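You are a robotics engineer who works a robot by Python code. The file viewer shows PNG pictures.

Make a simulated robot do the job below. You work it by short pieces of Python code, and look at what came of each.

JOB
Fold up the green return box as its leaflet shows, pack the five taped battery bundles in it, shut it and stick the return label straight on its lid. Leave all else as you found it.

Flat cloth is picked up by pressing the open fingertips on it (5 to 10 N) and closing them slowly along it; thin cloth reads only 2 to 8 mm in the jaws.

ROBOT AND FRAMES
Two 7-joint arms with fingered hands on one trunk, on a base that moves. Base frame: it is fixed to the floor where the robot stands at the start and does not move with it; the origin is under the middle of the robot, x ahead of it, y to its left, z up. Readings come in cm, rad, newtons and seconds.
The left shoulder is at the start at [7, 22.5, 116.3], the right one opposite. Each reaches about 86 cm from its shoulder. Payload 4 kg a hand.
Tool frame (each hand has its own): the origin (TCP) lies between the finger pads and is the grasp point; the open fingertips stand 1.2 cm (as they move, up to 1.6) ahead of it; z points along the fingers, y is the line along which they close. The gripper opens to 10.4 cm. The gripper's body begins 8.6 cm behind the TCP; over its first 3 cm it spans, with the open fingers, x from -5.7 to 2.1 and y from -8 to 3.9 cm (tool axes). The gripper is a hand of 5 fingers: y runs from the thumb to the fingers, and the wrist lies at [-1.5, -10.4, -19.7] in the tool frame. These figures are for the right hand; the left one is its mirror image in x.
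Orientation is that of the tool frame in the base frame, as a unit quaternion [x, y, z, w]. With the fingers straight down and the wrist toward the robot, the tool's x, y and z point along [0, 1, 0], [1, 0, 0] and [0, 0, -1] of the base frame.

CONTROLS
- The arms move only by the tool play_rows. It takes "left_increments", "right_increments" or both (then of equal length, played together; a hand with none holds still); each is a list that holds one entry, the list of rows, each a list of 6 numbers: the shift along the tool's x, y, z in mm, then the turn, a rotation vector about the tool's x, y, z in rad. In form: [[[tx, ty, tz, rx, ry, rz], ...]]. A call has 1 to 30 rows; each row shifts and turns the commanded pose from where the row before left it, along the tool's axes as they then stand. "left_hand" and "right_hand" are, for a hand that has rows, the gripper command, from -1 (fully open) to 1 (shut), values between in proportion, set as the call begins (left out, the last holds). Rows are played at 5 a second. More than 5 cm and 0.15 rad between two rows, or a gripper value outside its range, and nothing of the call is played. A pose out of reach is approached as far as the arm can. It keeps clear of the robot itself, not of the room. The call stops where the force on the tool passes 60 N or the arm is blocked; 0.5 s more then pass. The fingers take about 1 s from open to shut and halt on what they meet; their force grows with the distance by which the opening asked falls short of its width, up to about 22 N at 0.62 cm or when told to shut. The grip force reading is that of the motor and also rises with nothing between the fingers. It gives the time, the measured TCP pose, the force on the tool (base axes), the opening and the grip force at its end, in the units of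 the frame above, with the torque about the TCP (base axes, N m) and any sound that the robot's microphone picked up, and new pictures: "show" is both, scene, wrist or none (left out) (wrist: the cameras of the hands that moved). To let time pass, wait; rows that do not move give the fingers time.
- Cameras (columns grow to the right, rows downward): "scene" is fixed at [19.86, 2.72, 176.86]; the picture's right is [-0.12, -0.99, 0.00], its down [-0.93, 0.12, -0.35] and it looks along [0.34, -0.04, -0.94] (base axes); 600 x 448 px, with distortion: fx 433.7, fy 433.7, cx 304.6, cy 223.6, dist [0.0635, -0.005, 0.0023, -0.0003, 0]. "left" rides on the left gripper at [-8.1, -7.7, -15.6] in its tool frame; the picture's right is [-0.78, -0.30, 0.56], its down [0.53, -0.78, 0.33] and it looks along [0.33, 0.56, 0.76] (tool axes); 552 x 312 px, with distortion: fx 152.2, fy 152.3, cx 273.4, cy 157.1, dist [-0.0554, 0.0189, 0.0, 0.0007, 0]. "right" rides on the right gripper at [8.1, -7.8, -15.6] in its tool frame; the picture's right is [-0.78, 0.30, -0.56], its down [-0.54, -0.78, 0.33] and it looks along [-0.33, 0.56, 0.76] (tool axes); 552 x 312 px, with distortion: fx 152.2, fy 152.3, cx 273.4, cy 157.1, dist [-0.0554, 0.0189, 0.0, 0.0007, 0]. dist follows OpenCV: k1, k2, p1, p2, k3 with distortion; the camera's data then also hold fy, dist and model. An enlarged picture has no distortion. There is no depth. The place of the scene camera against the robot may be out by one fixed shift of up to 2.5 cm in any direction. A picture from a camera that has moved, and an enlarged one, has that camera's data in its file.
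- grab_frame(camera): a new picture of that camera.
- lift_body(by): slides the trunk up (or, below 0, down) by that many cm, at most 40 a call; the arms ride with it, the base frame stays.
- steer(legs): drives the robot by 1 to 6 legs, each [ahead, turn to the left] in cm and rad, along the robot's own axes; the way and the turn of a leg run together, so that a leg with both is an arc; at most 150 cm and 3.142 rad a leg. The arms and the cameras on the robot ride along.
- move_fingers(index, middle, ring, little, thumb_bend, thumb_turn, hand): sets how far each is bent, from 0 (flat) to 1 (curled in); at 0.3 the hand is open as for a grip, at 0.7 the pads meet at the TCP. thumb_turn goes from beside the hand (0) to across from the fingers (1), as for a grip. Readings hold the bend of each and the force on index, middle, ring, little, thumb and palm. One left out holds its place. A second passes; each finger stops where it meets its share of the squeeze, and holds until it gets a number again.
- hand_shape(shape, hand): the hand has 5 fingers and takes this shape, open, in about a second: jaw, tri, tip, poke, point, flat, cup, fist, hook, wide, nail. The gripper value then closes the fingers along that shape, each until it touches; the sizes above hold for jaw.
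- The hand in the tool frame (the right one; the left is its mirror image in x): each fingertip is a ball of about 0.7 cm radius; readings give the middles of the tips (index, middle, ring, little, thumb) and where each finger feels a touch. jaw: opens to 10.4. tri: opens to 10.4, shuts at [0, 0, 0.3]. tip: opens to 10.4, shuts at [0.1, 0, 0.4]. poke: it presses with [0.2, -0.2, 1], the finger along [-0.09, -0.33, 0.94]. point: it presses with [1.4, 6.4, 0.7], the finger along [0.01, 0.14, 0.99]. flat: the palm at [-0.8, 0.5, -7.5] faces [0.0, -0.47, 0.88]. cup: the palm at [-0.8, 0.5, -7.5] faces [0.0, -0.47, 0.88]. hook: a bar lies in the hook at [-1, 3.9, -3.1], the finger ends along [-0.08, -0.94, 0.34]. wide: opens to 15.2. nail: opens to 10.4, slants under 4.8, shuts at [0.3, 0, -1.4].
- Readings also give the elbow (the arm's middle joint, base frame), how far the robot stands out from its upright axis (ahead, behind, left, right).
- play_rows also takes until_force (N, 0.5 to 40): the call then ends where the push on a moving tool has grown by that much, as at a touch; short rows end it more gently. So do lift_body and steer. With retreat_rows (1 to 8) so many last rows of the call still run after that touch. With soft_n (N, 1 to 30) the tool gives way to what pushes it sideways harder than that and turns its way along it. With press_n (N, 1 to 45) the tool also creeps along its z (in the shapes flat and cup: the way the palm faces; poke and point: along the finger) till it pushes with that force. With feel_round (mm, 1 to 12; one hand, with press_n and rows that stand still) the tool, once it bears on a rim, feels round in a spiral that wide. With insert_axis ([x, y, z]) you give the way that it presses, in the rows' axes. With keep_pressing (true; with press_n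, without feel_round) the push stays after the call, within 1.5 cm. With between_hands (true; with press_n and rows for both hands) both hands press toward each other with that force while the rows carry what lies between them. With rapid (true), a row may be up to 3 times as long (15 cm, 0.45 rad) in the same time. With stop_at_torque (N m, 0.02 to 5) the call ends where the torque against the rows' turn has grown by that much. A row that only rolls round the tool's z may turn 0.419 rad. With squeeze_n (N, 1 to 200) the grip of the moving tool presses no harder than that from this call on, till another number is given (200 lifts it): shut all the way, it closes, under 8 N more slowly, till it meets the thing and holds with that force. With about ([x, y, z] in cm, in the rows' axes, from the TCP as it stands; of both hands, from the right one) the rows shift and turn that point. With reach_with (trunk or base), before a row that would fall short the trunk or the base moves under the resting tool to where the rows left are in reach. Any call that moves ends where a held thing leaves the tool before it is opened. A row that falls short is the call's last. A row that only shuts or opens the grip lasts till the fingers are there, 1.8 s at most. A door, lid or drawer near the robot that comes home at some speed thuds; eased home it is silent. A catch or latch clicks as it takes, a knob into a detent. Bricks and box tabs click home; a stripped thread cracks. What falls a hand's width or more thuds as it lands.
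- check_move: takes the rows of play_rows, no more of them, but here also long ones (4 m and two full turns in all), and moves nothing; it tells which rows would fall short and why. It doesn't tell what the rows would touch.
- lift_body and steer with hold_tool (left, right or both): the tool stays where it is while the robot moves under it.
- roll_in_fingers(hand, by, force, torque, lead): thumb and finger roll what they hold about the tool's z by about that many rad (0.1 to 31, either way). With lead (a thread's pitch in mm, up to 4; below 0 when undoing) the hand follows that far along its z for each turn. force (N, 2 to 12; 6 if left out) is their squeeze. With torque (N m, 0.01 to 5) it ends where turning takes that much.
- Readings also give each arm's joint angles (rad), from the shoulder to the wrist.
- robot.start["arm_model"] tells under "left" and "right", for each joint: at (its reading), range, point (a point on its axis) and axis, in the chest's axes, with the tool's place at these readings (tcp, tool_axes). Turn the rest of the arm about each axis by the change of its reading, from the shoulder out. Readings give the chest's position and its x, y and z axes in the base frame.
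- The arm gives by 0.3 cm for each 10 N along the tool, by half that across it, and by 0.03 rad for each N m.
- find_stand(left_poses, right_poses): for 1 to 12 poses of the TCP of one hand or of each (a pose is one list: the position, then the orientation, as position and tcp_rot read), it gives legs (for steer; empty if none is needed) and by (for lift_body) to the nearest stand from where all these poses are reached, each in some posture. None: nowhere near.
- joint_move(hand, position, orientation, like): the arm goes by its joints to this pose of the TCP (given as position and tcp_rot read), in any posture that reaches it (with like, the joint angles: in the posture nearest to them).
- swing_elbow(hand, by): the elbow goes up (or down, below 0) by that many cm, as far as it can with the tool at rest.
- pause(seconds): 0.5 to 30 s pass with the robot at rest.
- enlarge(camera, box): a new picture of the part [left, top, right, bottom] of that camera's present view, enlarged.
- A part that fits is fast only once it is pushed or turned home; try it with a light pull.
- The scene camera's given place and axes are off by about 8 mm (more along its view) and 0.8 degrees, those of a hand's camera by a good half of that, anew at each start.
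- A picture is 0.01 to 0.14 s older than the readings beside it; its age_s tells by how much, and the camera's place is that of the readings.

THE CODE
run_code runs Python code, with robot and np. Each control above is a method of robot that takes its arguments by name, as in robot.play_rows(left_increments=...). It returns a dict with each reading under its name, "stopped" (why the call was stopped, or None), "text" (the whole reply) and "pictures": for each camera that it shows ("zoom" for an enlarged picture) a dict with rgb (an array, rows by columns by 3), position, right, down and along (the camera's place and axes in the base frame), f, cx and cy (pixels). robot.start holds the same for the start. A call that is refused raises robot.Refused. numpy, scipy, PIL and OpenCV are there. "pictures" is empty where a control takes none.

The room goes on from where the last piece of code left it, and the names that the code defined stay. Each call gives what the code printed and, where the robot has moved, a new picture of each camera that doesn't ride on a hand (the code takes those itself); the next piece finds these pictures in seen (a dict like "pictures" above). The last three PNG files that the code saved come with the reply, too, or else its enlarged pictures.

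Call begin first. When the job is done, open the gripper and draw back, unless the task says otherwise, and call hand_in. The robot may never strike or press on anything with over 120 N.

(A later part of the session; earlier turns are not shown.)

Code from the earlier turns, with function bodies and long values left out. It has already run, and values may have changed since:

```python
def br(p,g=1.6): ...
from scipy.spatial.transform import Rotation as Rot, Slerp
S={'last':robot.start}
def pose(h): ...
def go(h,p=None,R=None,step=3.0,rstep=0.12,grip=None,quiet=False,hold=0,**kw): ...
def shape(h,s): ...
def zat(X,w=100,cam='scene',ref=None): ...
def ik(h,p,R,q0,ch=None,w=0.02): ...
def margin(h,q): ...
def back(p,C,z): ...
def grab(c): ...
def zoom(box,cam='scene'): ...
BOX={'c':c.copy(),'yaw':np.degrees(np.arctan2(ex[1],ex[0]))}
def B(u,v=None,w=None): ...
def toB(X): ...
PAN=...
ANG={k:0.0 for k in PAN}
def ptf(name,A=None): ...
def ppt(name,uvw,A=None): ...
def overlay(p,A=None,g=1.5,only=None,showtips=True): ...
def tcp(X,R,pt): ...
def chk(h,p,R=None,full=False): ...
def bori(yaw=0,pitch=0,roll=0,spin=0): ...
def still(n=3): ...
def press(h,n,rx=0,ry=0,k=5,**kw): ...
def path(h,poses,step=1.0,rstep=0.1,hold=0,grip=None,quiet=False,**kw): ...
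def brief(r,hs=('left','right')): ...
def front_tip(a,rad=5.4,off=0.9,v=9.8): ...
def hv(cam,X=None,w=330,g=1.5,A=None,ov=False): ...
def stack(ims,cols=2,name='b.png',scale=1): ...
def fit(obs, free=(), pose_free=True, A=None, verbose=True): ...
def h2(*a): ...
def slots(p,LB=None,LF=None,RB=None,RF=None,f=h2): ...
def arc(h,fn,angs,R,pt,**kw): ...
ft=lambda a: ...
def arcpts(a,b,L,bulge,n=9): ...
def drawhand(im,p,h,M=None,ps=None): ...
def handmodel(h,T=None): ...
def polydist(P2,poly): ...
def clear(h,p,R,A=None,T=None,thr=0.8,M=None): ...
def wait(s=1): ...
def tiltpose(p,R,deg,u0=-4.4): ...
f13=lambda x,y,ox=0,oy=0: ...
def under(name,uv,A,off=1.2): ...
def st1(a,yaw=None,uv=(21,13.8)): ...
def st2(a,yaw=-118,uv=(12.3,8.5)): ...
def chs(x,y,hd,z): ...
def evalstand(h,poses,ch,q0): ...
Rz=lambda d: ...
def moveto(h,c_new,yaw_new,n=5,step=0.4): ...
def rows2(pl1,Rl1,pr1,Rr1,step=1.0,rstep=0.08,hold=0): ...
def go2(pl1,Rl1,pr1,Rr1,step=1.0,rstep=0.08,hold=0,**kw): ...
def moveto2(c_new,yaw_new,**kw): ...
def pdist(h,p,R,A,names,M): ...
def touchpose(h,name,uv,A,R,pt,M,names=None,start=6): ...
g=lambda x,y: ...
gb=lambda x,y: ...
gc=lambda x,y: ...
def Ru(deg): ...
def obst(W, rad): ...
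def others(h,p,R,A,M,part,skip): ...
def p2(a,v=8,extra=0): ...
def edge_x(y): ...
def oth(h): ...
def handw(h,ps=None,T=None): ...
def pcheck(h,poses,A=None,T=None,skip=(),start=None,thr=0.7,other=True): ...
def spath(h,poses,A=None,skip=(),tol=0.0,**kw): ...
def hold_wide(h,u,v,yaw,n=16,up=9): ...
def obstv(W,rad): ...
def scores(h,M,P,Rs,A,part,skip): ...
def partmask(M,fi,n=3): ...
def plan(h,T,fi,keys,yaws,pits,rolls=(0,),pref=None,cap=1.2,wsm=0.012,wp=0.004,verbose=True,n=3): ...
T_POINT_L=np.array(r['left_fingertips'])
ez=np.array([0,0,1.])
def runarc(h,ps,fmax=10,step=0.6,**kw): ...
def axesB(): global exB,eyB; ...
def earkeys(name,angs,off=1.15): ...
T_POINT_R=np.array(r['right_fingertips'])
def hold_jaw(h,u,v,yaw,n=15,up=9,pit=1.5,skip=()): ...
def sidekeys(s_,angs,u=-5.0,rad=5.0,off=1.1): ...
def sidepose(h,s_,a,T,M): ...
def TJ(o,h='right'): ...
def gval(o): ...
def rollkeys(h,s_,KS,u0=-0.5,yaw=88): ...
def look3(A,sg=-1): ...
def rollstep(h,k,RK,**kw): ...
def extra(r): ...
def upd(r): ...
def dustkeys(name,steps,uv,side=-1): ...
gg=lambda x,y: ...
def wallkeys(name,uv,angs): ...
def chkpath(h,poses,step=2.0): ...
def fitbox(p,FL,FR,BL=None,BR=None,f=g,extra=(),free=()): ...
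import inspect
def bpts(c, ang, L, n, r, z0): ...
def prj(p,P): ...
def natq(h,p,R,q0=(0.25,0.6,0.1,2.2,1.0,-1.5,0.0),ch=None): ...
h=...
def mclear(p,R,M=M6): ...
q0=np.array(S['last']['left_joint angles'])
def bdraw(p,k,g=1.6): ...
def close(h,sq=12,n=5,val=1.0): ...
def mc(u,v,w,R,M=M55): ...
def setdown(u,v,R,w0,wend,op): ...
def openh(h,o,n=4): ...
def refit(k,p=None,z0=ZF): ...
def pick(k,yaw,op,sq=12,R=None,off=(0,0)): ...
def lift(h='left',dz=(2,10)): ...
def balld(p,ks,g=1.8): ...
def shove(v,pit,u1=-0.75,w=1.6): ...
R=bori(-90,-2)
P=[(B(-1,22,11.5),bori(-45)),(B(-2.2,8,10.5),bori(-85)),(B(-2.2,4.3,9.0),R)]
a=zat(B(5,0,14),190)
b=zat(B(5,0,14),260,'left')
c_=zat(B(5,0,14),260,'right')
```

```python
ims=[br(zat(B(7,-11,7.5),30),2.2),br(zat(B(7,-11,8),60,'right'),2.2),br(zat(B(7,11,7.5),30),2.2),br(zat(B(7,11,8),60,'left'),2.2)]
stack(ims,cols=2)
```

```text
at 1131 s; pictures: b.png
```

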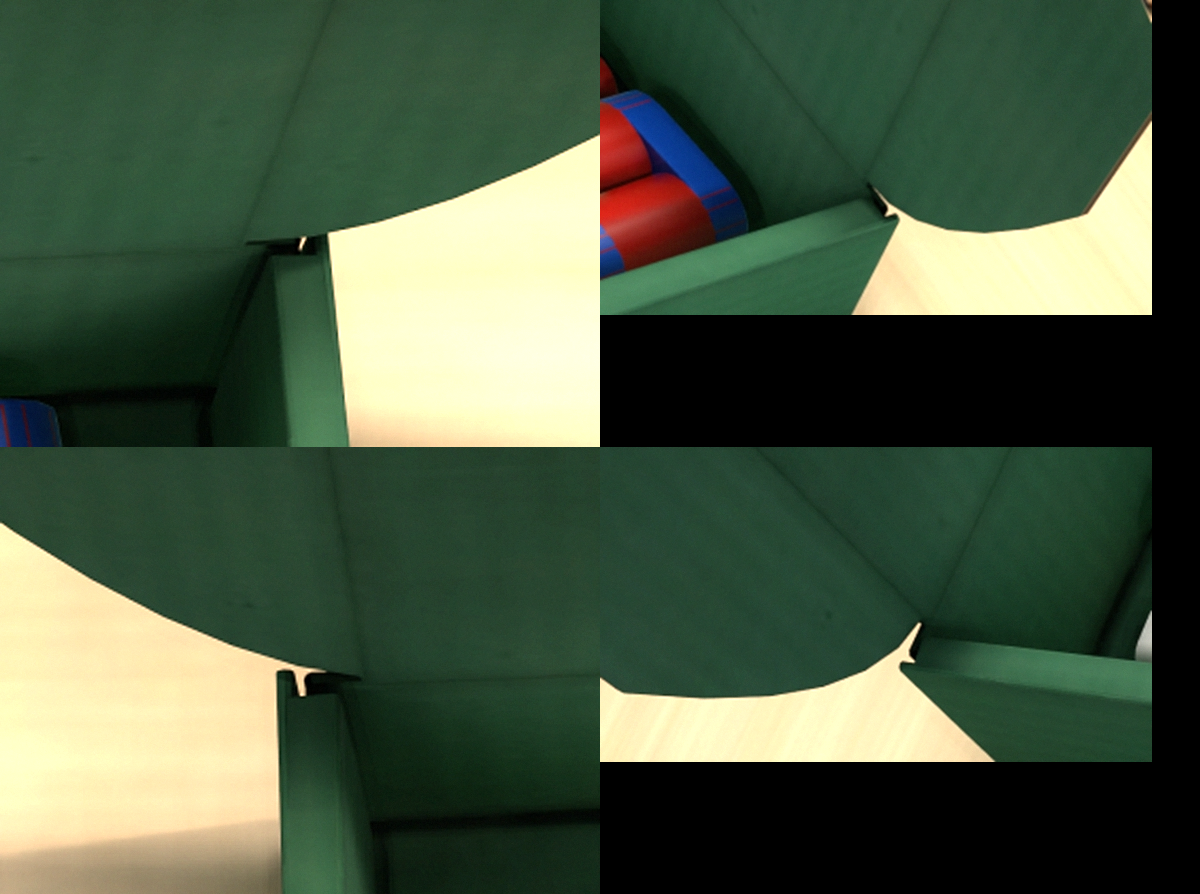

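```python
def AA(**kw): 
    A=dict(ANG); A.update(kw); return A
def Rpoint(h,yaw=0,down=0,roll=0):
    # finger pointing inward (toward the box's middle), index on top; yaw>0 turns it toward the back, down>0 tips it down
    s=1 if h=='right' else -1
    y=np.radians(yaw); d=np.radians(down)
    z=np.array([np.sin(y)*np.cos(d),s*np.cos(y)*np.cos(d),-np.sin(d)])
    yy=np.array([np.cos(y),-s*np.sin(y),0.]); x=np.cross(yy,z)
    Rb=Rot.from_matrix(np.c_[x,yy,z])*Rot.from_rotvec([0,0,np.radians(roll)*s])
    return Rz(BOX['yaw'])*Rb
print(Rz(90).apply([1,0,0]))
Ab=AA(lid=-9)
X=ppt('tuck',(31.6,2,0),Ab); print(toB(X), toB(ppt('tuck',(31.6,2,0),ANG)))
for h in ('left','right'):
  q0=np.array(S['last'][h+'_joint angles']); s=1 if h=='left' else -1
  for pit in (15,25,35):
    out=[]
    for z in (116,120.6,126):
        q,e=ik(h,ppt('tuck',(31.6,2*s,0),Ab),bori(0,pit),q0,chs(-1,-0.3,-5.7,z)); out.append((round(float(margin(h,q).min()),2),round(e,2),np.round(q,1).tolist()))
    print(h,pit,out)
h='right'; q0=np.array(S['last'][h+'_joint angles'])
for (yaw,down,roll) in [(0,20,0),(0,20,-20),(0,20,20),(0,35,0),(15,30,0)]:
    R=Rpoint(h,yaw,down,roll); out=[]
    for a_ in (0,40,80,120):
        A=AA(lid=-9,dR=a_); X=under('dR',(22.8,-14.6),A,0.9); p_=tcp(X,R,T_POINT_R[0])
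        q,e=ik(h,p_,R,q0); d=clear(h,p_,R,A,T=T_POINT_R,thr=0.8)
        out.append((round(float(margin(h,q).min()),2),round(e,2),d))
    print(yaw,down,roll,out,np.round(q,1))
```

```text
[0. 1. 0.]
[[-35.26   3.55 -52.04]] [[-37.32   3.41 -51.84]]
Traceback (most recent call last):
  File "code141", line 20, in <module>
    q,e=ik(h,ppt('tuck',(31.6,2*s,0),Ab),bori(0,pit),q0,chs(-1,-0.3,-5.7,z)); out.append((round(float(margin(h,q).min()),2),round(e,2),np.round(q,1).tolist()))
        ~~^^^^^^^^^^^^^^^^^^^^^^^^^^^^^^^^^^^^^^^^^^^^^^^^^^^^^^^^^^^^^^^^^^
  File "code11", line 21, in ik
    s=least_squares(f,q0,bounds=(rg[:,0],rg[:,1]),max_nfev=60)
  File "code11", line 20, in f
    pp,RR,_=fk(h,q,ch); return np.r_[pp-p,(RR.inv()*R).as_rotvec()*20,w*(q-q0)]
                               ~~~~~^^^^^^^^^^^^^^^^^^^^^^^^^^^^^^^^^^^^^^^^^^^
ValueError: all the input arrays must have same number of dimensions, but the array at index 0 has 2 dimension(s) and the array at index 1 has 1 dimension(s)
at 1131 s; pictures: none, as the robot has not moved
```

```python
print(ppt('tuck',(31.6,2,0),ANG), toB(under('tuck',(31.6,2),ANG,0)), toB(under('tuck',(31.6,2),ANG,1.0)))
def W(name,u,v,A,off=0): return np.array(under(name,(u,v),A,off)).reshape(3)
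for h in ('left','right'):
  q0=np.array(S['last'][h+'_joint angles']); s=1 if h=='left' else -1
  for pit in (15,25,35):
    out=[]
    for z in (116,120.6,126):
        q,e=ik(h,W('tuck',31.6,2*s,Ab),bori(0,pit),q0,chs(-1,-0.3,-5.7,z)); out.append((round(float(margin(h,q).min()),2),round(float(e),2),np.round(q,1).tolist()))
    print(h,pit,out)
h='right'; q0=np.array(S['last'][h+'_joint angles'])
for (yaw,down,roll) in [(0,20,0),(0,20,-20),(0,20,20),(0,35,0),(15,30,0)]:
    R=Rpoint(h,yaw,down,roll); out=[]
    for a_ in (0,40,80,120):
        A=AA(lid=-9,dR=a_); X=W('dR',22.8,-14.6,A,0.9); p_=tcp(X,R,T_POINT_R[0])
        q,e=ik(h,p_,R,q0); d=clear(h,p_,R,A,T=T_POINT_R,thr=0.8)
        out.append((round(float(margin(h,q).min()),2),round(float(e),2),d))
    print(yaw,down,roll,out,np.round(q,1))
```

```text
[[ 8.01  2.   24.33]] [ 8.01  2.   24.33] [ 9.01  2.   24.29]
left 15 [(0.17, 0.0, [1.0, 0.3, -0.9, 2.0, 0.2, -1.8, 1.0]), (0.25, 0.0, [0.8, 0.2, -0.8, 2.0, 0.0, -1.8, 0.9]), (0.37, 0.0, [0.7, 0.2, -0.8, 1.9, -0.1, -1.6, 0.9])]
left 25 [(0.26, 0.0, [0.8, 0.2, -0.8, 2.1, -0.1, -1.7, 0.8]), (0.39, 0.0, [0.6, 0.1, -0.8, 2.0, -0.3, -1.6, 0.8]), (0.53, 0.0, [0.5, 0.2, -0.8, 2.0, -0.3, -1.5, 0.8])]
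left 35 [(0.4, 0.0, [0.6, 0.1, -0.8, 2.1, -0.4, -1.6, 0.7]), (0.44, 0.0, [0.5, 0.1, -0.8, 2.1, -0.5, -1.4, 0.8]), (0.51, 0.0, [0.4, 0.2, -0.8, 2.0, -0.5, -1.3, 0.9])]
right 15 [(0.18, 0.0, [0.9, 0.1, -0.8, 1.9, 0.1, -1.8, 0.8]), (0.29, 0.0, [0.9, 0.2, -1.0, 1.9, 0.2, -1.7, 1.0]), (0.41, 0.0, [0.8, 0.3, -1.0, 1.9, 0.1, -1.6, 1.0])]
right 25 [(0.29, 0.0, [0.9, 0.2, -0.9, 2.0, -0.0, -1.7, 0.9]), (0.38, 0.0, [0.8, 0.3, -1.0, 2.0, -0.1, -1.6, 1.0]), (0.55, 0.0, [0.5, 0.2, -0.9, 2.0, -0.3, -1.5, 0.8])]
right 35 [(0.43, 0.0, [0.7, 0.1, -0.8, 2.1, -0.3, -1.6, 0.8]), (0.47, 0.0, [0.5, 0.1, -0.8, 2.0, -0.4, -1.4, 0.8]), (0.47, 0.0, [0.3, 0.1, -0.7, 2.0, -0.6, -1.2, 0.7])]
0 20 0 [(0.71, 0.0, {'idx-dR': -0.2}), (0.59, 0.0, {'idx-dR': -0.2}), (0.5, 0.0, {'idx-dR': -0.2}), (0.48, 0.0, {'idx-dR': -0.2})] [-0.1  0.4 -0.1  2.   1.3 -0.9  0.4]
0 20 -20 [(0.81, 0.0, {'idx-dR': -0.2}), (0.74, 0.0, {'idx-dR': -0.2}), (0.72, 0.0, {'idx-dR': -0.2}), (0.68, 0.0, {'idx-dR': -0.2})] [-0.1  0.4 -0.1  1.8  1.7 -0.8 -0.3]
0 20 20 [(0.56, 0.0, {'idx-dR': -0.2}), (0.45, 0.0, {'idx-dR': -0.2}), (0.36, 0.0, {'idx-dR': -0.2}), (0.34, 0.0, {'idx-dR': -0.2})] [-0.1  0.2 -0.   2.2  0.9 -1.2  1. ]
0 35 0 [(0.58, 0.0, {'idx-dR': -0.3}), (0.47, 0.0, {'idx-dR': -0.2}), (0.37, 0.0, {'idx-dR': -0.2}), (0.35, 0.0, {'idx-dR': -0.2})] [-0.1  0.4 -0.1  2.2  0.9 -1.1  0.6]
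15 30 0 [(0.45, 0.0, {'idx-dR': -0.5}), (0.34, 0.0, {'idx-dR': -0.2}), (0.27, 0.0, {'idx-dR': -0.2}), (0.26, 0.0, {'idx-dR': -0.2})] [-0.2  0.1 -0.1  2.3  0.6 -1.   0.7]
at 1131 s; pictures: none, as the robot has not moved
```

```python
Rp=bori(0,22)
X=W('tuck',31.6,2,ANG)
P=[(B(-4,20,26),bori(-20,15)),(B(2,6,32),Rp),(X+np.array([0,0,6.]),Rp)]
print(chkpath('left',P))
r=spath('left',P,step=2.5,grip=gval(4.0))
r=spath('left',[(X,Rp)],step=1.0,until_force=3)
shape('right','point')
stack([overlay(zat(X,150),ANG),overlay(zat(X,200,'left'),ANG),overlay(zat(X,130,'right'),ANG)],cols=3)
print(S['last']['left_joint angles'],S['last']['left_elbow'])
```

```text
left hand would fall short: row 3, 4, 5, 6, 7, 8 (row 3: joint 4 at its end (1 is at the shoulder); short by 0.4 cm and 0.017 rad; another posture of the arm reaches the last pose; with reach_with the robot looks for a place from which the rows are in reach)
l pB [-3.94 21.24 22.62] F [0.3, -0.7, 0.0] w 4.08 ff [0.0, 0.1, 0.0, 0.0, 0.1, 0.0] mg 0.00 
  left hand out of reach, approached as far as the arm can row 5 (row 5: joint 4 at its end (1 is at the shoulder); short by 1.5 cm and 0.052 rad)
Traceback (most recent call last):
  File "code143", line 6, in <module>
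    r=spath('left',P,step=2.5,grip=gval(4.0))
  File "code62", line 25, in spath
    if any('out of reach' in k for k in r): raise RuntimeError('short')
                                            ^^^^^^^^^^^^^^^^^^^^^^^^^^^
RuntimeError: short
at 1132 s; pictures: scene
```

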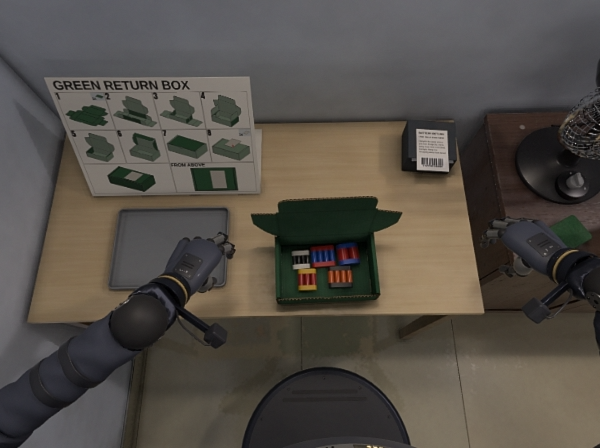

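```python
go('left',B(1,23,21),bori(-25,12))
r=robot.steer(legs=[[-7,0]]); upd(r); print(S['last']['robot x, y, heading'],S['last']['chest position'])
def mv(h,P,**kw):
    c=chkpath(h,P)
    if 'every row' not in str(c): 
        print(c); raise RuntimeError('reach')
    return spath(h,P,**kw)
P=[(B(-1,18,27),bori(-20,15)),(B(3,6,32),Rp),(X+np.array([0,0,6.]),Rp)]
r=mv('left',P,step=2.5,grip=gval(4.0))
r=mv('left',[(X,Rp)],step=1.0,until_force=3)
shape('right','point')
stack([overlay(zat(X,150),ANG),overlay(zat(X,200,'left'),ANG),overlay(zat(X,130,'right'),ANG)],cols=3)
print(S['last']['left_joint angles'],S['last']['left_elbow'])
```

```text
l pB [ 1.14 23.06 21.02] F [0.8, 1.1, -0.3] w 4.08 ff [0.0, 0.0, 0.0, 0.1, 0.0, 0.1] mg 0.19 
[-7.68, 0.21, -0.094] [-7.84, 0.31, 120.6]
l pB [ 7.98  1.9  30.42] F [0.0, -0.7, 0.7] w 4.08 ff [0.0, 0.1, 0.1, 0.1, 0.1, 0.0] mg 0.32 
  clearance {'ring-tuck': 0.4}
l pB [ 8.03  2.25 24.21] F [-0.7, 0.3, 0.7] w 4.08 ff [0.1, 0.0, 0.0, 0.1, 0.0, 0.0] mg 0.43 
[0.897, 0.274, -0.96, 1.855, 0.033, -1.573, 0.995] [27.65, 27.15, 101.34]
at 1142 s; pictures: scene, b.png
```

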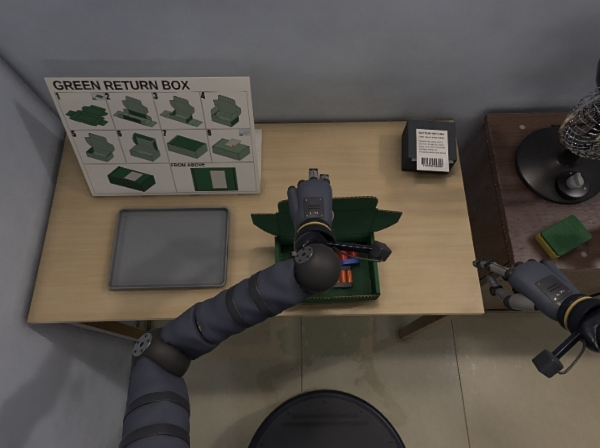

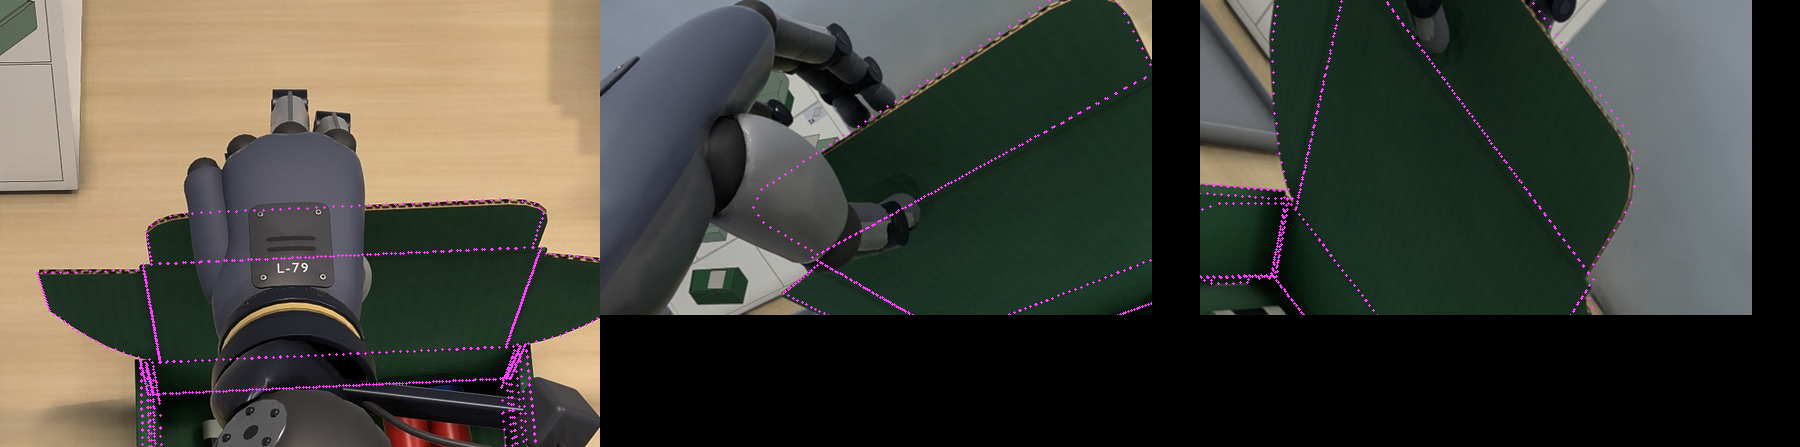

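```python
close('left',10)
Ab=AA(lid=-8)
go('left',W('tuck',31.6,2,Ab),Rp,step=0.4,until_force=4)
print(wait(1)['left_contact_force'] if False else S['last']['left_contact_force'])
RR=Rpoint('right',0,20,-15)
def dpose(h,a_,A0,R,off=0.9,uu=22.8,vv=14.6):
    nm='dR' if h=='right' else 'dL'; s=-1 if h=='right' else 1
    A=dict(A0); A[nm]=a_
    return (tcp(W(nm,uu,s*vv,A,off),R,(T_POINT_R if h=='right' else T_POINT_L)[0]),R)
p0,_=dpose('right',0,Ab,RR,off=2.4)
exB,eyB=axesB()
P=[(p0-eyB*9+ez*3,RR),(p0-eyB*4,RR),(p0,RR)]
r=mv('right',P,A=Ab,step=2.0)
stack([overlay(zat(B(7,-8,15),150),Ab),overlay(zat(B(7,-8,15),260,'left'),Ab),overlay(zat(B(7,-10,14),220,'right'),Ab)],cols=3)
```

```text
close: w 0.12 ff [2.7, 5.3, 0.0, 0.0, 8.4, 0.0] F [-0.8, 0.5, -0.4] tips [[-0.85, 0.52, 0.37], [0.89, 0.51, 0.39], [2.52, -0.6, -6.36], [3.61, -0.71, -7.0], [-0.09, -0.94, 0.34]]
l pB [ 9.8   1.89 24.08] F [-0.5, -0.2, -0.4] w 0.13 ff [2.6, 5.1, 0.1, 0.1, 8.2, 0.1] mg 0.48 [[-0.8, 0.09, 0.08], [0.99, 0.08, 0.23], None, None, [0.02, -0.46, 0.46]]
[-0.5, -0.2, -0.4]
Traceback (most recent call last):
  File "code145", line 12, in <module>
    exB,eyB=axesB()
    ^^^^^^^
TypeError: cannot unpack non-iterable NoneType object
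at 1147 s; pictures: scene
```

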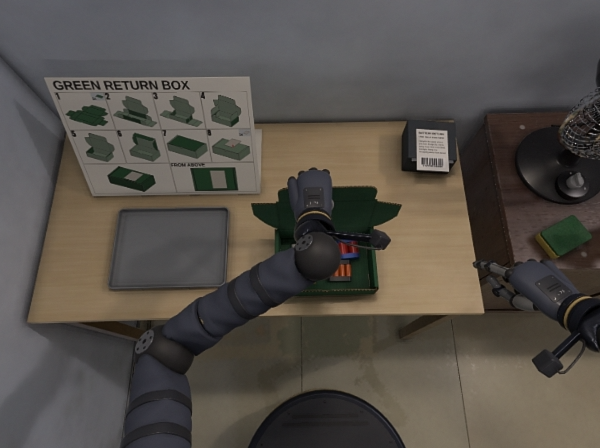

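```python
axesB()
a=zat(B(0,0,8),170); b=zat(B(0,0,8),300,'left'); c_=zat(B(0,0,10),260,'right')
stack([overlay(a,Ab),overlay(b,Ab),overlay(c_,Ab),br(a),br(b),br(c_)],cols=3)
```

```text
at 1147 s; pictures: b.png
```

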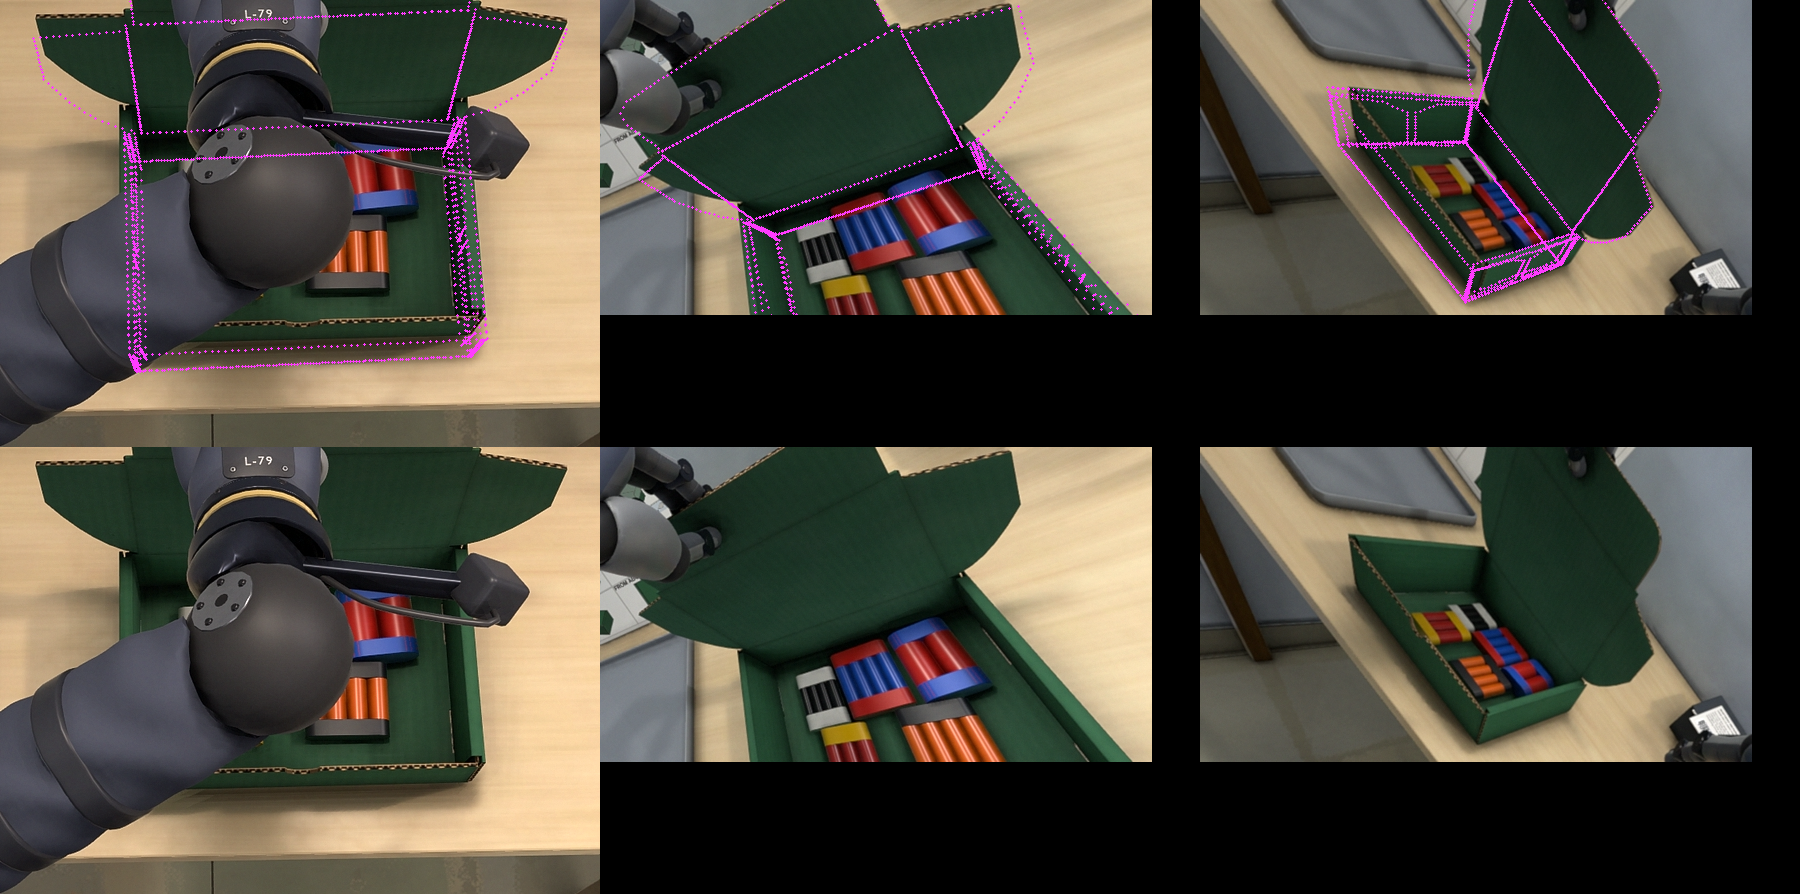

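```python
for n_ in ['soR','spR','siR','front','back']: print(n_,PAN[n_])
from scipy.optimize import least_squares
def fitb(obs,free=(),A0=None,pose_free=True,apply=True):
    A0=dict(A0 or ANG); c0=BOX['c'].copy(); y0=BOX['yaw']
    def setx(x):
        A=dict(A0); i=0
        if pose_free: BOX['c']=np.array([x[0],x[1],c0[2]]); BOX['yaw']=x[2]; i=3
        for j,k in enumerate(free): A[k]=x[i+j]
        return A
    def f(x):
        A=setx(x); out=[]
        for p,nm,uv,px,py in obs:
            X=W(nm,uv[0],uv[1],A); d=np.linalg.norm(X-np.array(p['position']))
            out+=list((prj(p,X)[0]-[px,py])*d/p['f'])
        return np.array(out)
    x0=([c0[0],c0[1],y0] if pose_free else [])+[float(A0[k]) for k in free]
    s=least_squares(f,x0,diff_step=None); A=setx(s.x)
    print('fit',np.round(s.x,2),'res cm',np.round(np.hypot(s.fun[::2],s.fun[1::2]),2))
    if not apply: BOX['c']=c0; BOX['yaw']=y0
    axesB()
    return A
so=PAN['soR'][3]; vmax=min(q[1] for q in so); umax=max(q[0] for q in so); print(vmax,umax)
obs=[(a,'dR',(25,-15.8),567,20),(a,'dR',(19.8,-15.8),549,67),(a,'dL',(25,15.8),36,17),(a,'dL',(19.8,15.8),44,56),
(a,'soR',(umax,vmax),467,99),(a,'soL',(umax,-vmax),122,104),(a,'soR',(-umax,vmax),484,314),
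(b,'dR',(25,-15.8),411,5),(b,'dR',(19.8,-15.8),421,57),(b,'soR',(umax,vmax),367,124),(b,'soL',(umax,-vmax),140,203),
(c_,'soL',(-umax,-vmax),150,88),(c_,'soR',(-umax,vmax),287,260)]
A1=fitb(obs,('lid','dR','dL'),Ab)
stack([overlay(a,A1),overlay(b,A1),overlay(c_,A1)],cols=3)
```

```text
soR ('base', (0, -11.15), (0, -1), [(-7.25, -11.15), (-7.25, -17.8), (7.25, -17.8), (7.25, -11.15)])
spR ('soR', (0, -17.8), (0, -1), [(-6.9, -17.8), (-6.9, -18.5), (6.9, -18.5), (6.9, -17.8)])
siR ('spR', (0, -18.5), (0, -1), [(-6.9, -18.5), (-6.55, -24.75), (-5, -24.75), (-5, -25.05), (-2.5, -25.05), (-2.5, -24.75), (2.5, -24.75), (2.5, -25.05), (5, -25.05), (5, -24.75), (6.55, -24.75), (6.9, -18.5)])
front ('base', (-7.25, 0), (-1, 0), [(-7.25, -10.95), (-13.5, -10.95), (-13.5, 10.95), (-7.25, 10.95)])
back ('base', (7.25, 0), (1, 0), [(7.25, -10.9), (13.55, -10.9), (13.55, 10.9), (7.25, 10.9)])
-17.8 7.25
fit [46.62 -4.02 -5.2  -6.38  5.45 -6.96] res cm [0.13 0.35 0.14 0.01 0.3  0.16 0.26 0.41 0.41 0.53 0.12 0.27 0.56]
at 1147 s; pictures: b.png
```

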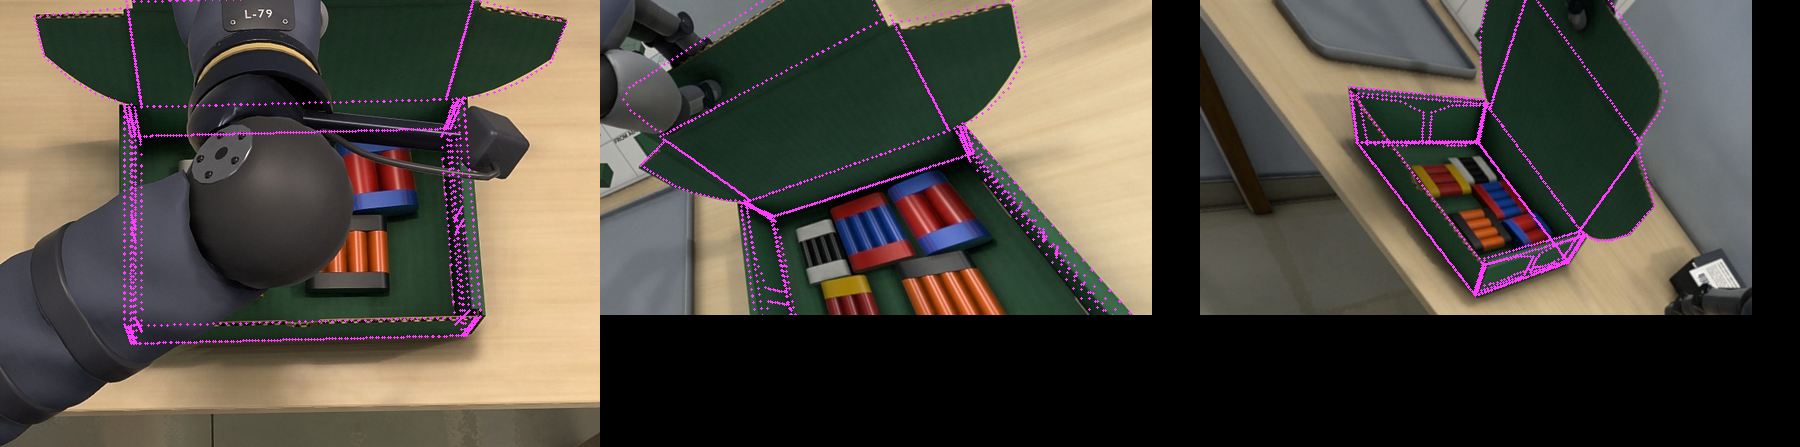

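```python
ANG.update(lid=-6.4,dR=3,dL=-8,tuck=15)
Ab=dict(ANG)
RR=Rpoint('right',0,20,-15)
p0,_=dpose('right',0,Ab,RR,off=2.2)
P=[(p0-eyB*9+ez*3,RR),(p0-eyB*4,RR),(p0,RR)]
r=mv('right',P,A=Ab,step=2.0)
stack([overlay(zat(B(7,-8,15),150),Ab),overlay(zat(B(7,-8,15),260,'left'),Ab),overlay(zat(B(7,-10,14),220,'right'),Ab)],cols=3)
```

```text
r pB [  4.7  -15.57  12.67] F [-0.6, -0.3, 0.0] w 0.0 ff [0.1, 0.0, 0.0, 0.1, 0.1, 0.0] mg 0.62
at 1151 s; pictures: scene, b.png
```

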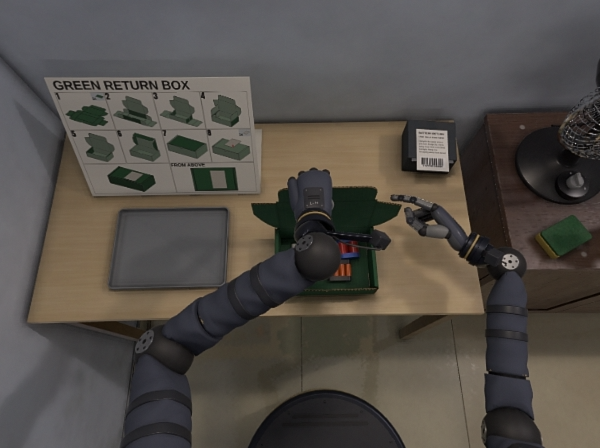

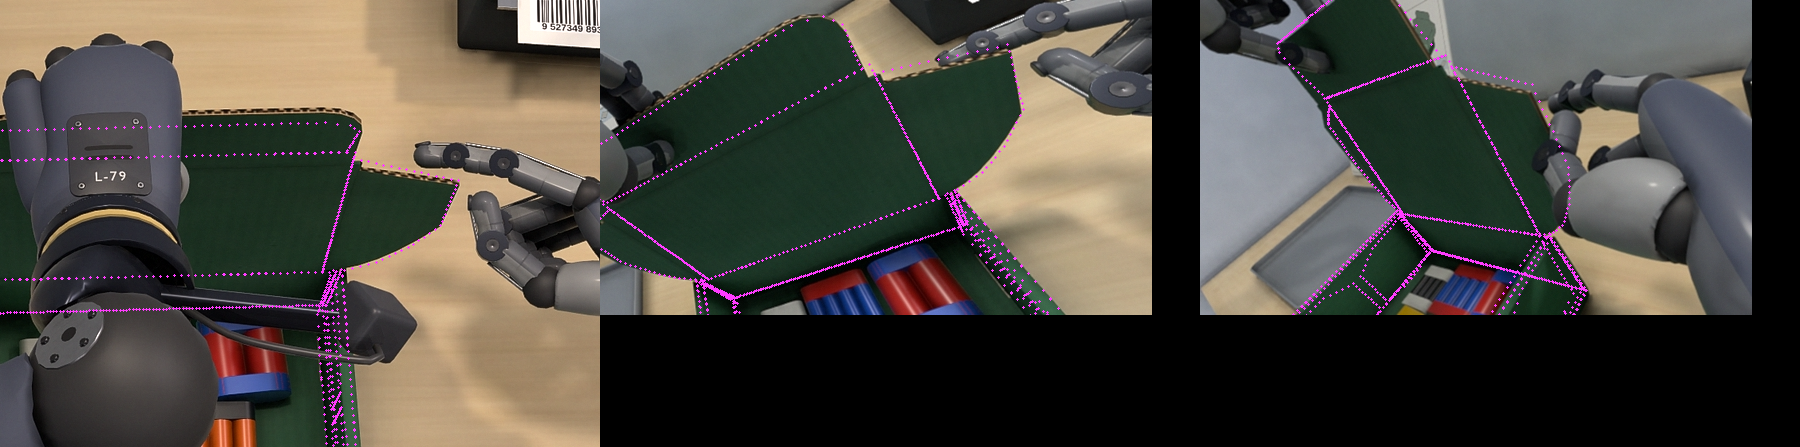

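```python
ANG.update(tuck=5,lid=-5.5); Ab=dict(ANG)
ps=[dpose('right',a_,Ab,RR,off=0.9) for a_ in (0,10,20,30,40,50,60,70)]
print(chkpath('right',ps))
for p_,R_ in ps:
    r=path('right',[(p_,R_)],step=0.5,quiet=True)
    L=S['last']; print(np.round(toB(pose('right')[0]),1),L['right_contact_force'],L['right_finger forces'],L['left_contact_force'],L['left_grip_width'],r['stopped'])
    if np.linalg.norm(L['right_contact_force'])>7: break
A=AA(dR=70)
stack([overlay(zat(B(4,-6,12),170),A),overlay(zat(B(7,-8,13),260,'left'),A),overlay(zat(B(4,-8,13),260,'right'),A)],cols=3)
```

```text
every row is in reach
[  3.2 -15.8  12.5] [0.4, 0.2, -0.1] [0.0, 0.0, 0.0, 0.1, 0.1, 0.1] [-1.3, 0.1, 0.1] 0.13 None
[  2.7 -15.3  13. ] [1.0, 0.1, -0.5] [0.4, 0.0, 0.0, 0.0, 0.1, 0.0] [0.2, 0.0, -0.2] 0.13 None
[  1.7 -16.   12.7] [1.5, 0.8, 0.1] [1.0, 0.0, 0.1, 0.0, 0.0, 0.1] [-0.6, -0.2, 0.2] 0.13 None
[  1.  -15.2  12.8] [1.4, -0.4, -0.1] [1.3, 0.0, 0.0, 0.1, 0.0, 0.1] [-1.0, 0.4, -0.3] 0.12 None
[  0.1 -15.3  13.1] [1.0, 0.5, -0.4] [1.1, 0.0, 0.0, 0.0, 0.0, 0.0] [-2.1, -1.5, -0.3] 0.12 None
[ -0.4 -14.7  13.1] [0.4, -1.5, -0.9] [1.6, 0.1, 0.0, 0.1, 0.1, 0.1] [-0.4, 0.7, -0.1] 0.03 None
[ -1.1 -14.1  13. ] [0.7, -1.7, 0.0] [1.8, 0.0, 0.0, 0.1, 0.0, 0.1] [-1.5, 0.6, -0.5] 0.23 None
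[ -1.6 -13.5  13.2] [1.2, -1.0, -0.5] [1.7, 0.1, 0.0, 0.0, 0.0, 0.0] [-1.4, 0.8, -0.1] 0.24 None
at 1158 s; pictures: scene, b.png
```

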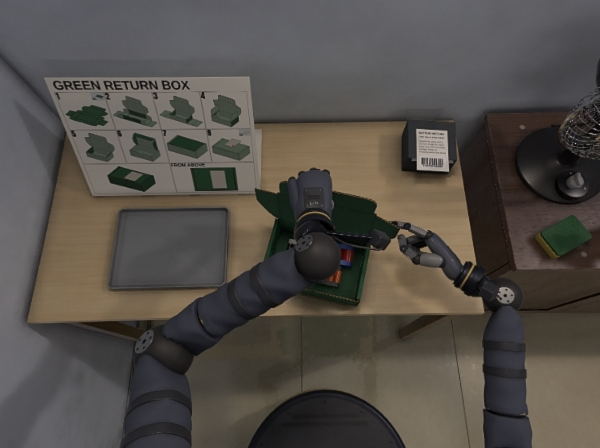

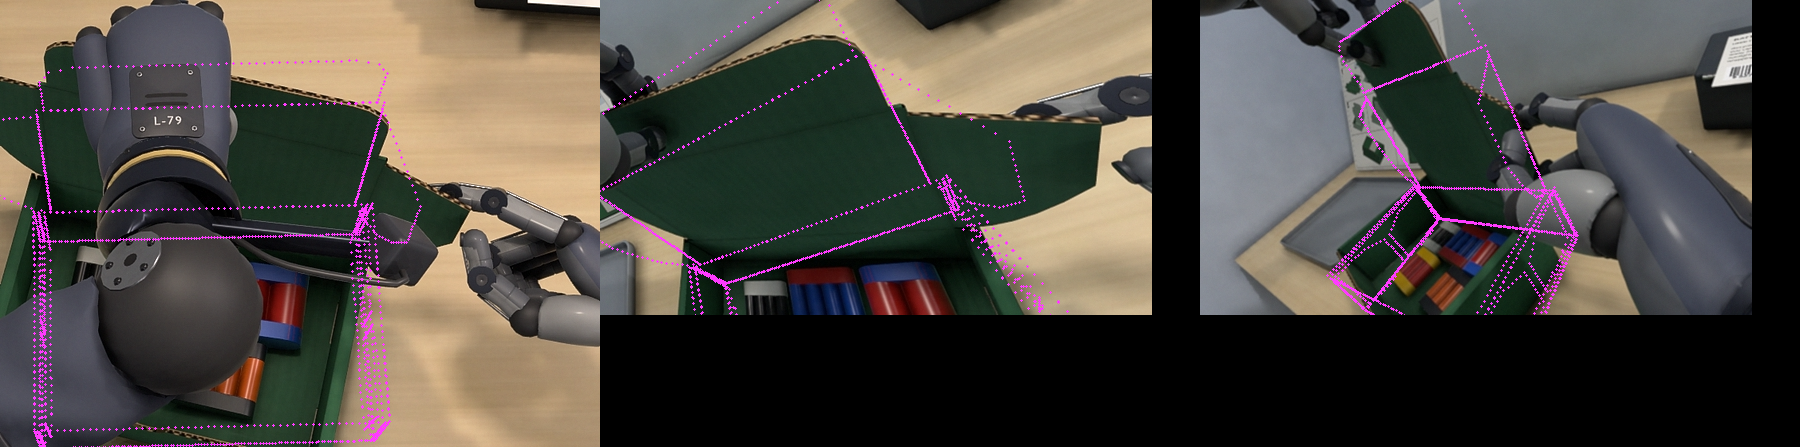

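```python
p_,R_=pose('right')
path('right',[(p_+exB*2.0,R_),(p_+exB*2.5-eyB*4,R_),(p_+exB*0-eyB*12+ez*2,R_)],step=1.0)
a=zat(B(0,0,8),190); b=zat(B(0,0,8),330,'left'); c_=zat(B(0,0,10),300,'right')
stack([br(a),br(b),br(c_)],cols=3)
```

```text
r pB [ -1.42 -25.47  15.32] F [-0.9, -0.1, -0.1] w 9.59 ff [0.0, 0.0, 0.0, 0.1, 0.0, 0.0] mg 0.75
at 1161 s; pictures: scene, b.png
```

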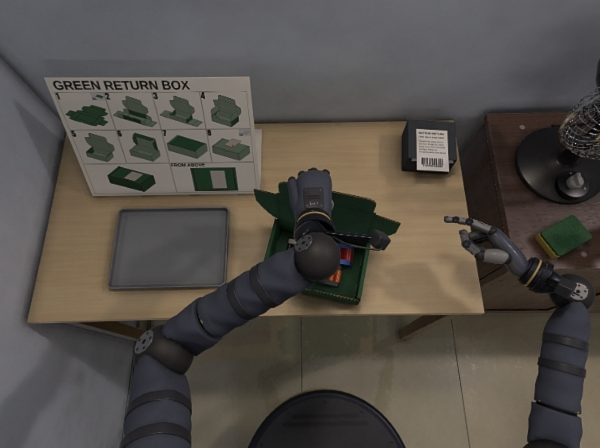

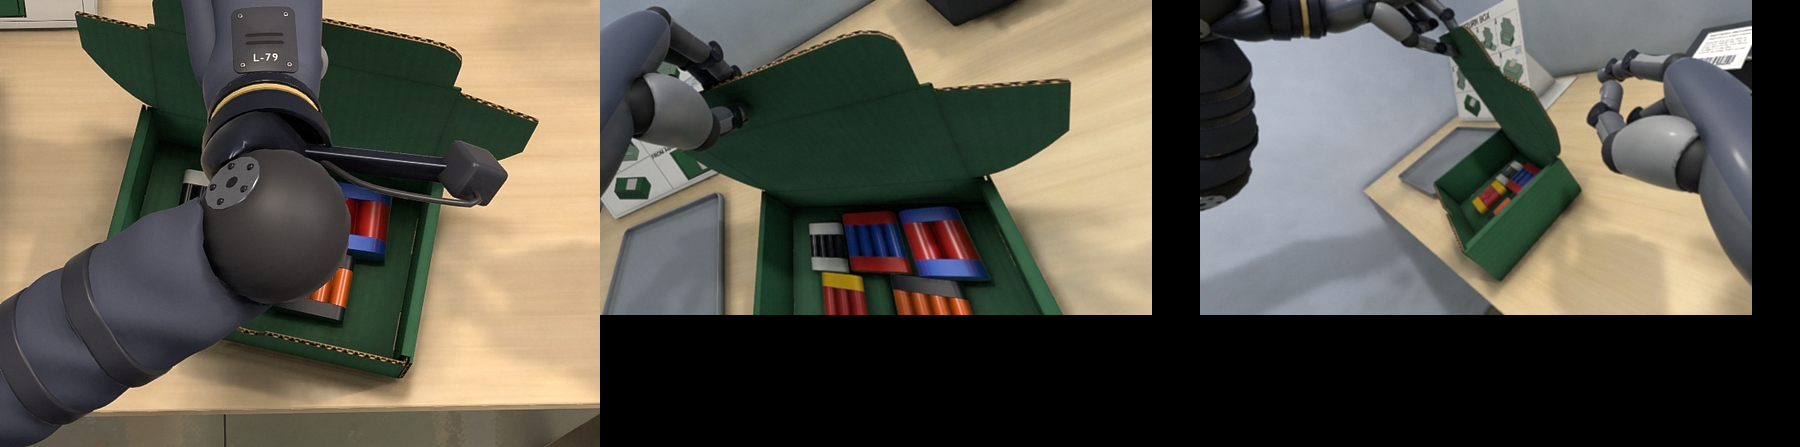

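```python
obs=[(a,'dR',(25,-15.8),538,122),(a,'dR',(19.8,-15.8),523,152),(a,'dL',(25,15.8),76,12),(a,'dL',(19.8,15.8),83,48),
(a,'soL',(7.25,17.8),143,106),(a,'soR',(-7.25,-17.8),410,366),
(b,'dR',(25,-15.8),470,81),(b,'dR',(19.8,-15.8),470,129),(b,'soR',(7.25,-17.8),391,177),(b,'soL',(7.25,17.8),161,190)]
A1=fitb(obs,('lid','dR','dL'),Ab)
ANG.update(A1)
print(toB(pose('left')[0]))
stack([overlay(a,A1),overlay(b,A1),overlay(c_,A1)],cols=3)
```

```text
fit [ 46.72  -1.8  -19.55  -3.16  -2.45 -11.51] res cm [0.09 0.11 0.1  0.13 0.18 0.37 0.35 0.17 0.38 0.39]
[ 7.99  1.95 24.19]
at 1161 s; pictures: b.png
```

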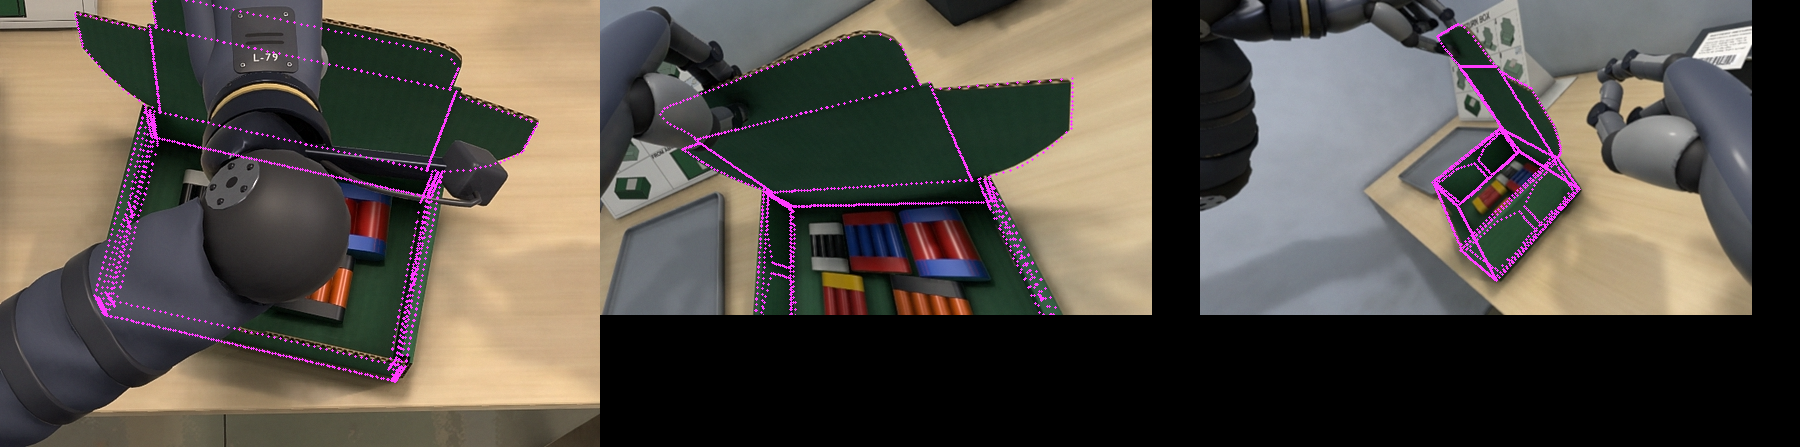

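```python
def tpose(th,lid,pit,s=3.85,v=2.0):
    A=AA(tuck=th,lid=lid); return (W('tuck',27.8+s,v,A),bori(0,pit)),A
keys=[(5,-3,22),(15,-3,26),(25,-3,30),(35,-4,35),(45,-5,41),(55,-6,47),(65,-7,53),(75,-8,60),(85,-9,66),(95,-10,72),(102,-10,76)]
ps=[tpose(*k)[0] for k in keys]
print(toB(ps[0][0]),chkpath('left',ps))
print(clear('left',ps[-1][0],ps[-1][1],tpose(*keys[-1])[1]))
close('left',16,n=3)
for k,(p_,R_) in zip(keys[:6],ps[:6]):
    r=path('left',[(p_,R_)],step=0.3,rstep=0.05,quiet=True)
    L=S['last']; print(k,np.round(toB(pose('left')[0]),1),L['left_contact_force'],L['left_finger forces'],L['left_grip_width'],r['stopped'])
    if np.linalg.norm(L['left_contact_force'])>20 or r['stopped']: break
A=tpose(*k)[1]
stack([overlay(zat(B(4,0,14),190),A),overlay(zat(B(7,-5,18),300,'left'),A),overlay(zat(B(6,0,15),200,'right'),A)],cols=3)
```

```text
[ 7.86  2.   24.38] every row is in reach
{'idx-tuck': -0.9, 'mid-tuck': -0.6, 'thumb-tuck': 0.1}
 close: w 0.21 ff [4.6, 11.3, 0.0, 0.0, 16.4, 0.1] F [-0.8, 0.5, 0.4] tips [[-0.69, 0.37, 0.2], [0.95, 0.54, 0.43], [2.53, -0.31, -6.5], [3.74, -0.53, -6.94], [0.1, -0.87, 0.14]]
(5, -3, 22) [ 7.8  2.  24.5] [-1.2, -0.2, -4.1] [6.9, 8.2, 0.0, 0.0, 15.5, 0.0] 0.15 None
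(15, -3, 26) [ 7.3  2.  24.3] [-0.3, -0.1, -2.0] [6.7, 8.9, 0.0, 0.1, 15.6, 0.1] 0.04 None
(25, -3, 30) [ 6.5  1.9 24.1] [0.2, 0.5, -1.8] [7.1, 9.0, 0.0, 0.0, 15.7, 0.0] 0.04 None
(35, -4, 35) [ 6.2  2.  24. ] [-0.5, -1.9, 2.2] [7.0, 9.3, 0.0, 0.0, 16.6, 0.0] 0.07 None
(45, -5, 41) [ 5.9  1.9 23.8] [-2.6, -1.9, 8.8] [9.0, 10.4, 0.0, 0.0, 18.2, 0.0] 0.37 None
(55, -6, 47) [ 5.5  2.1 23.8] [-3.5, 0.0, 15.5] [12.0, 9.4, 0.0, 0.0, 18.1, 0.1] 0.18 None
at 1168 s; pictures: scene, b.png
```

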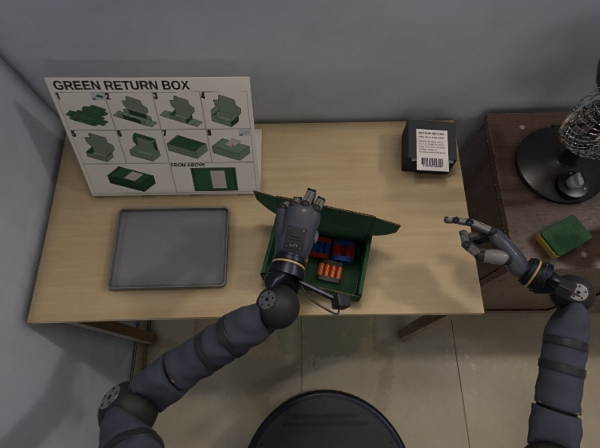

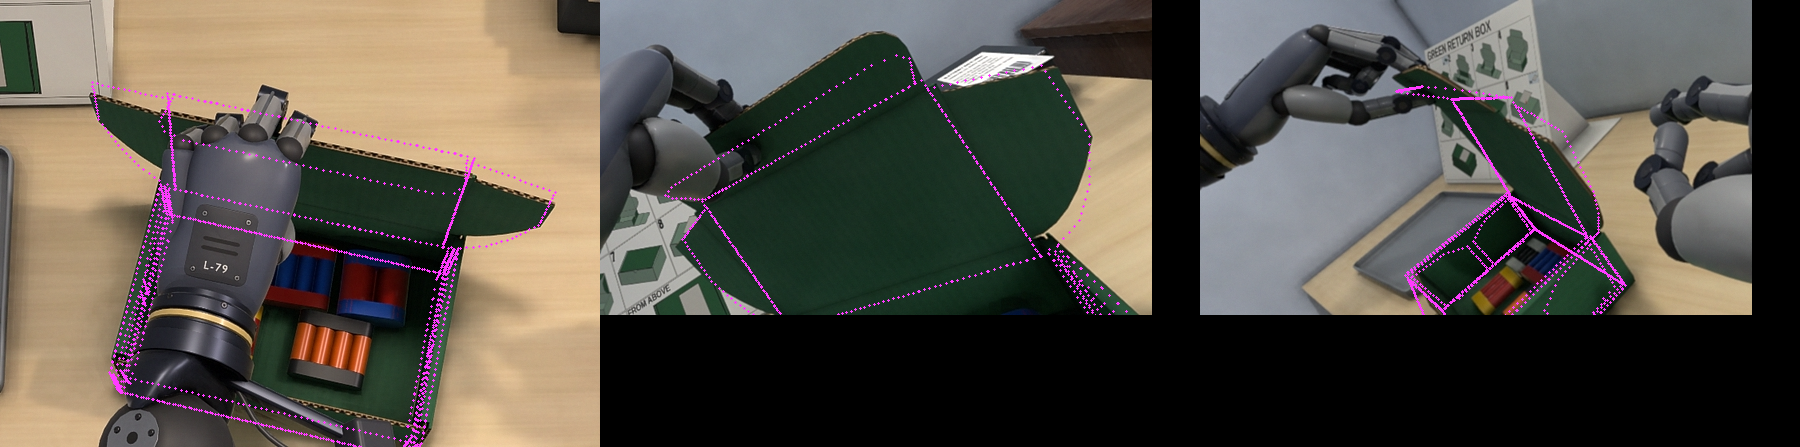

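```python
a=zat(B(2,0,12),200); b=zat(B(7,-8,17),220,'left'); c_=zat(B(6,-2,20),110,'right'); d_=zat(B(2,-4,8),150,'right')
stack([br(a),br(b),br(c_),br(d_)],cols=2)
r=wait(0.5); print(S['last']['left_contact_force'],S['last']['left_moment'])
```

```text
[-2.2, 0.5, 14.7] [0.09, 0.08, -0.03]
at 1169 s; pictures: scene, b.png
```

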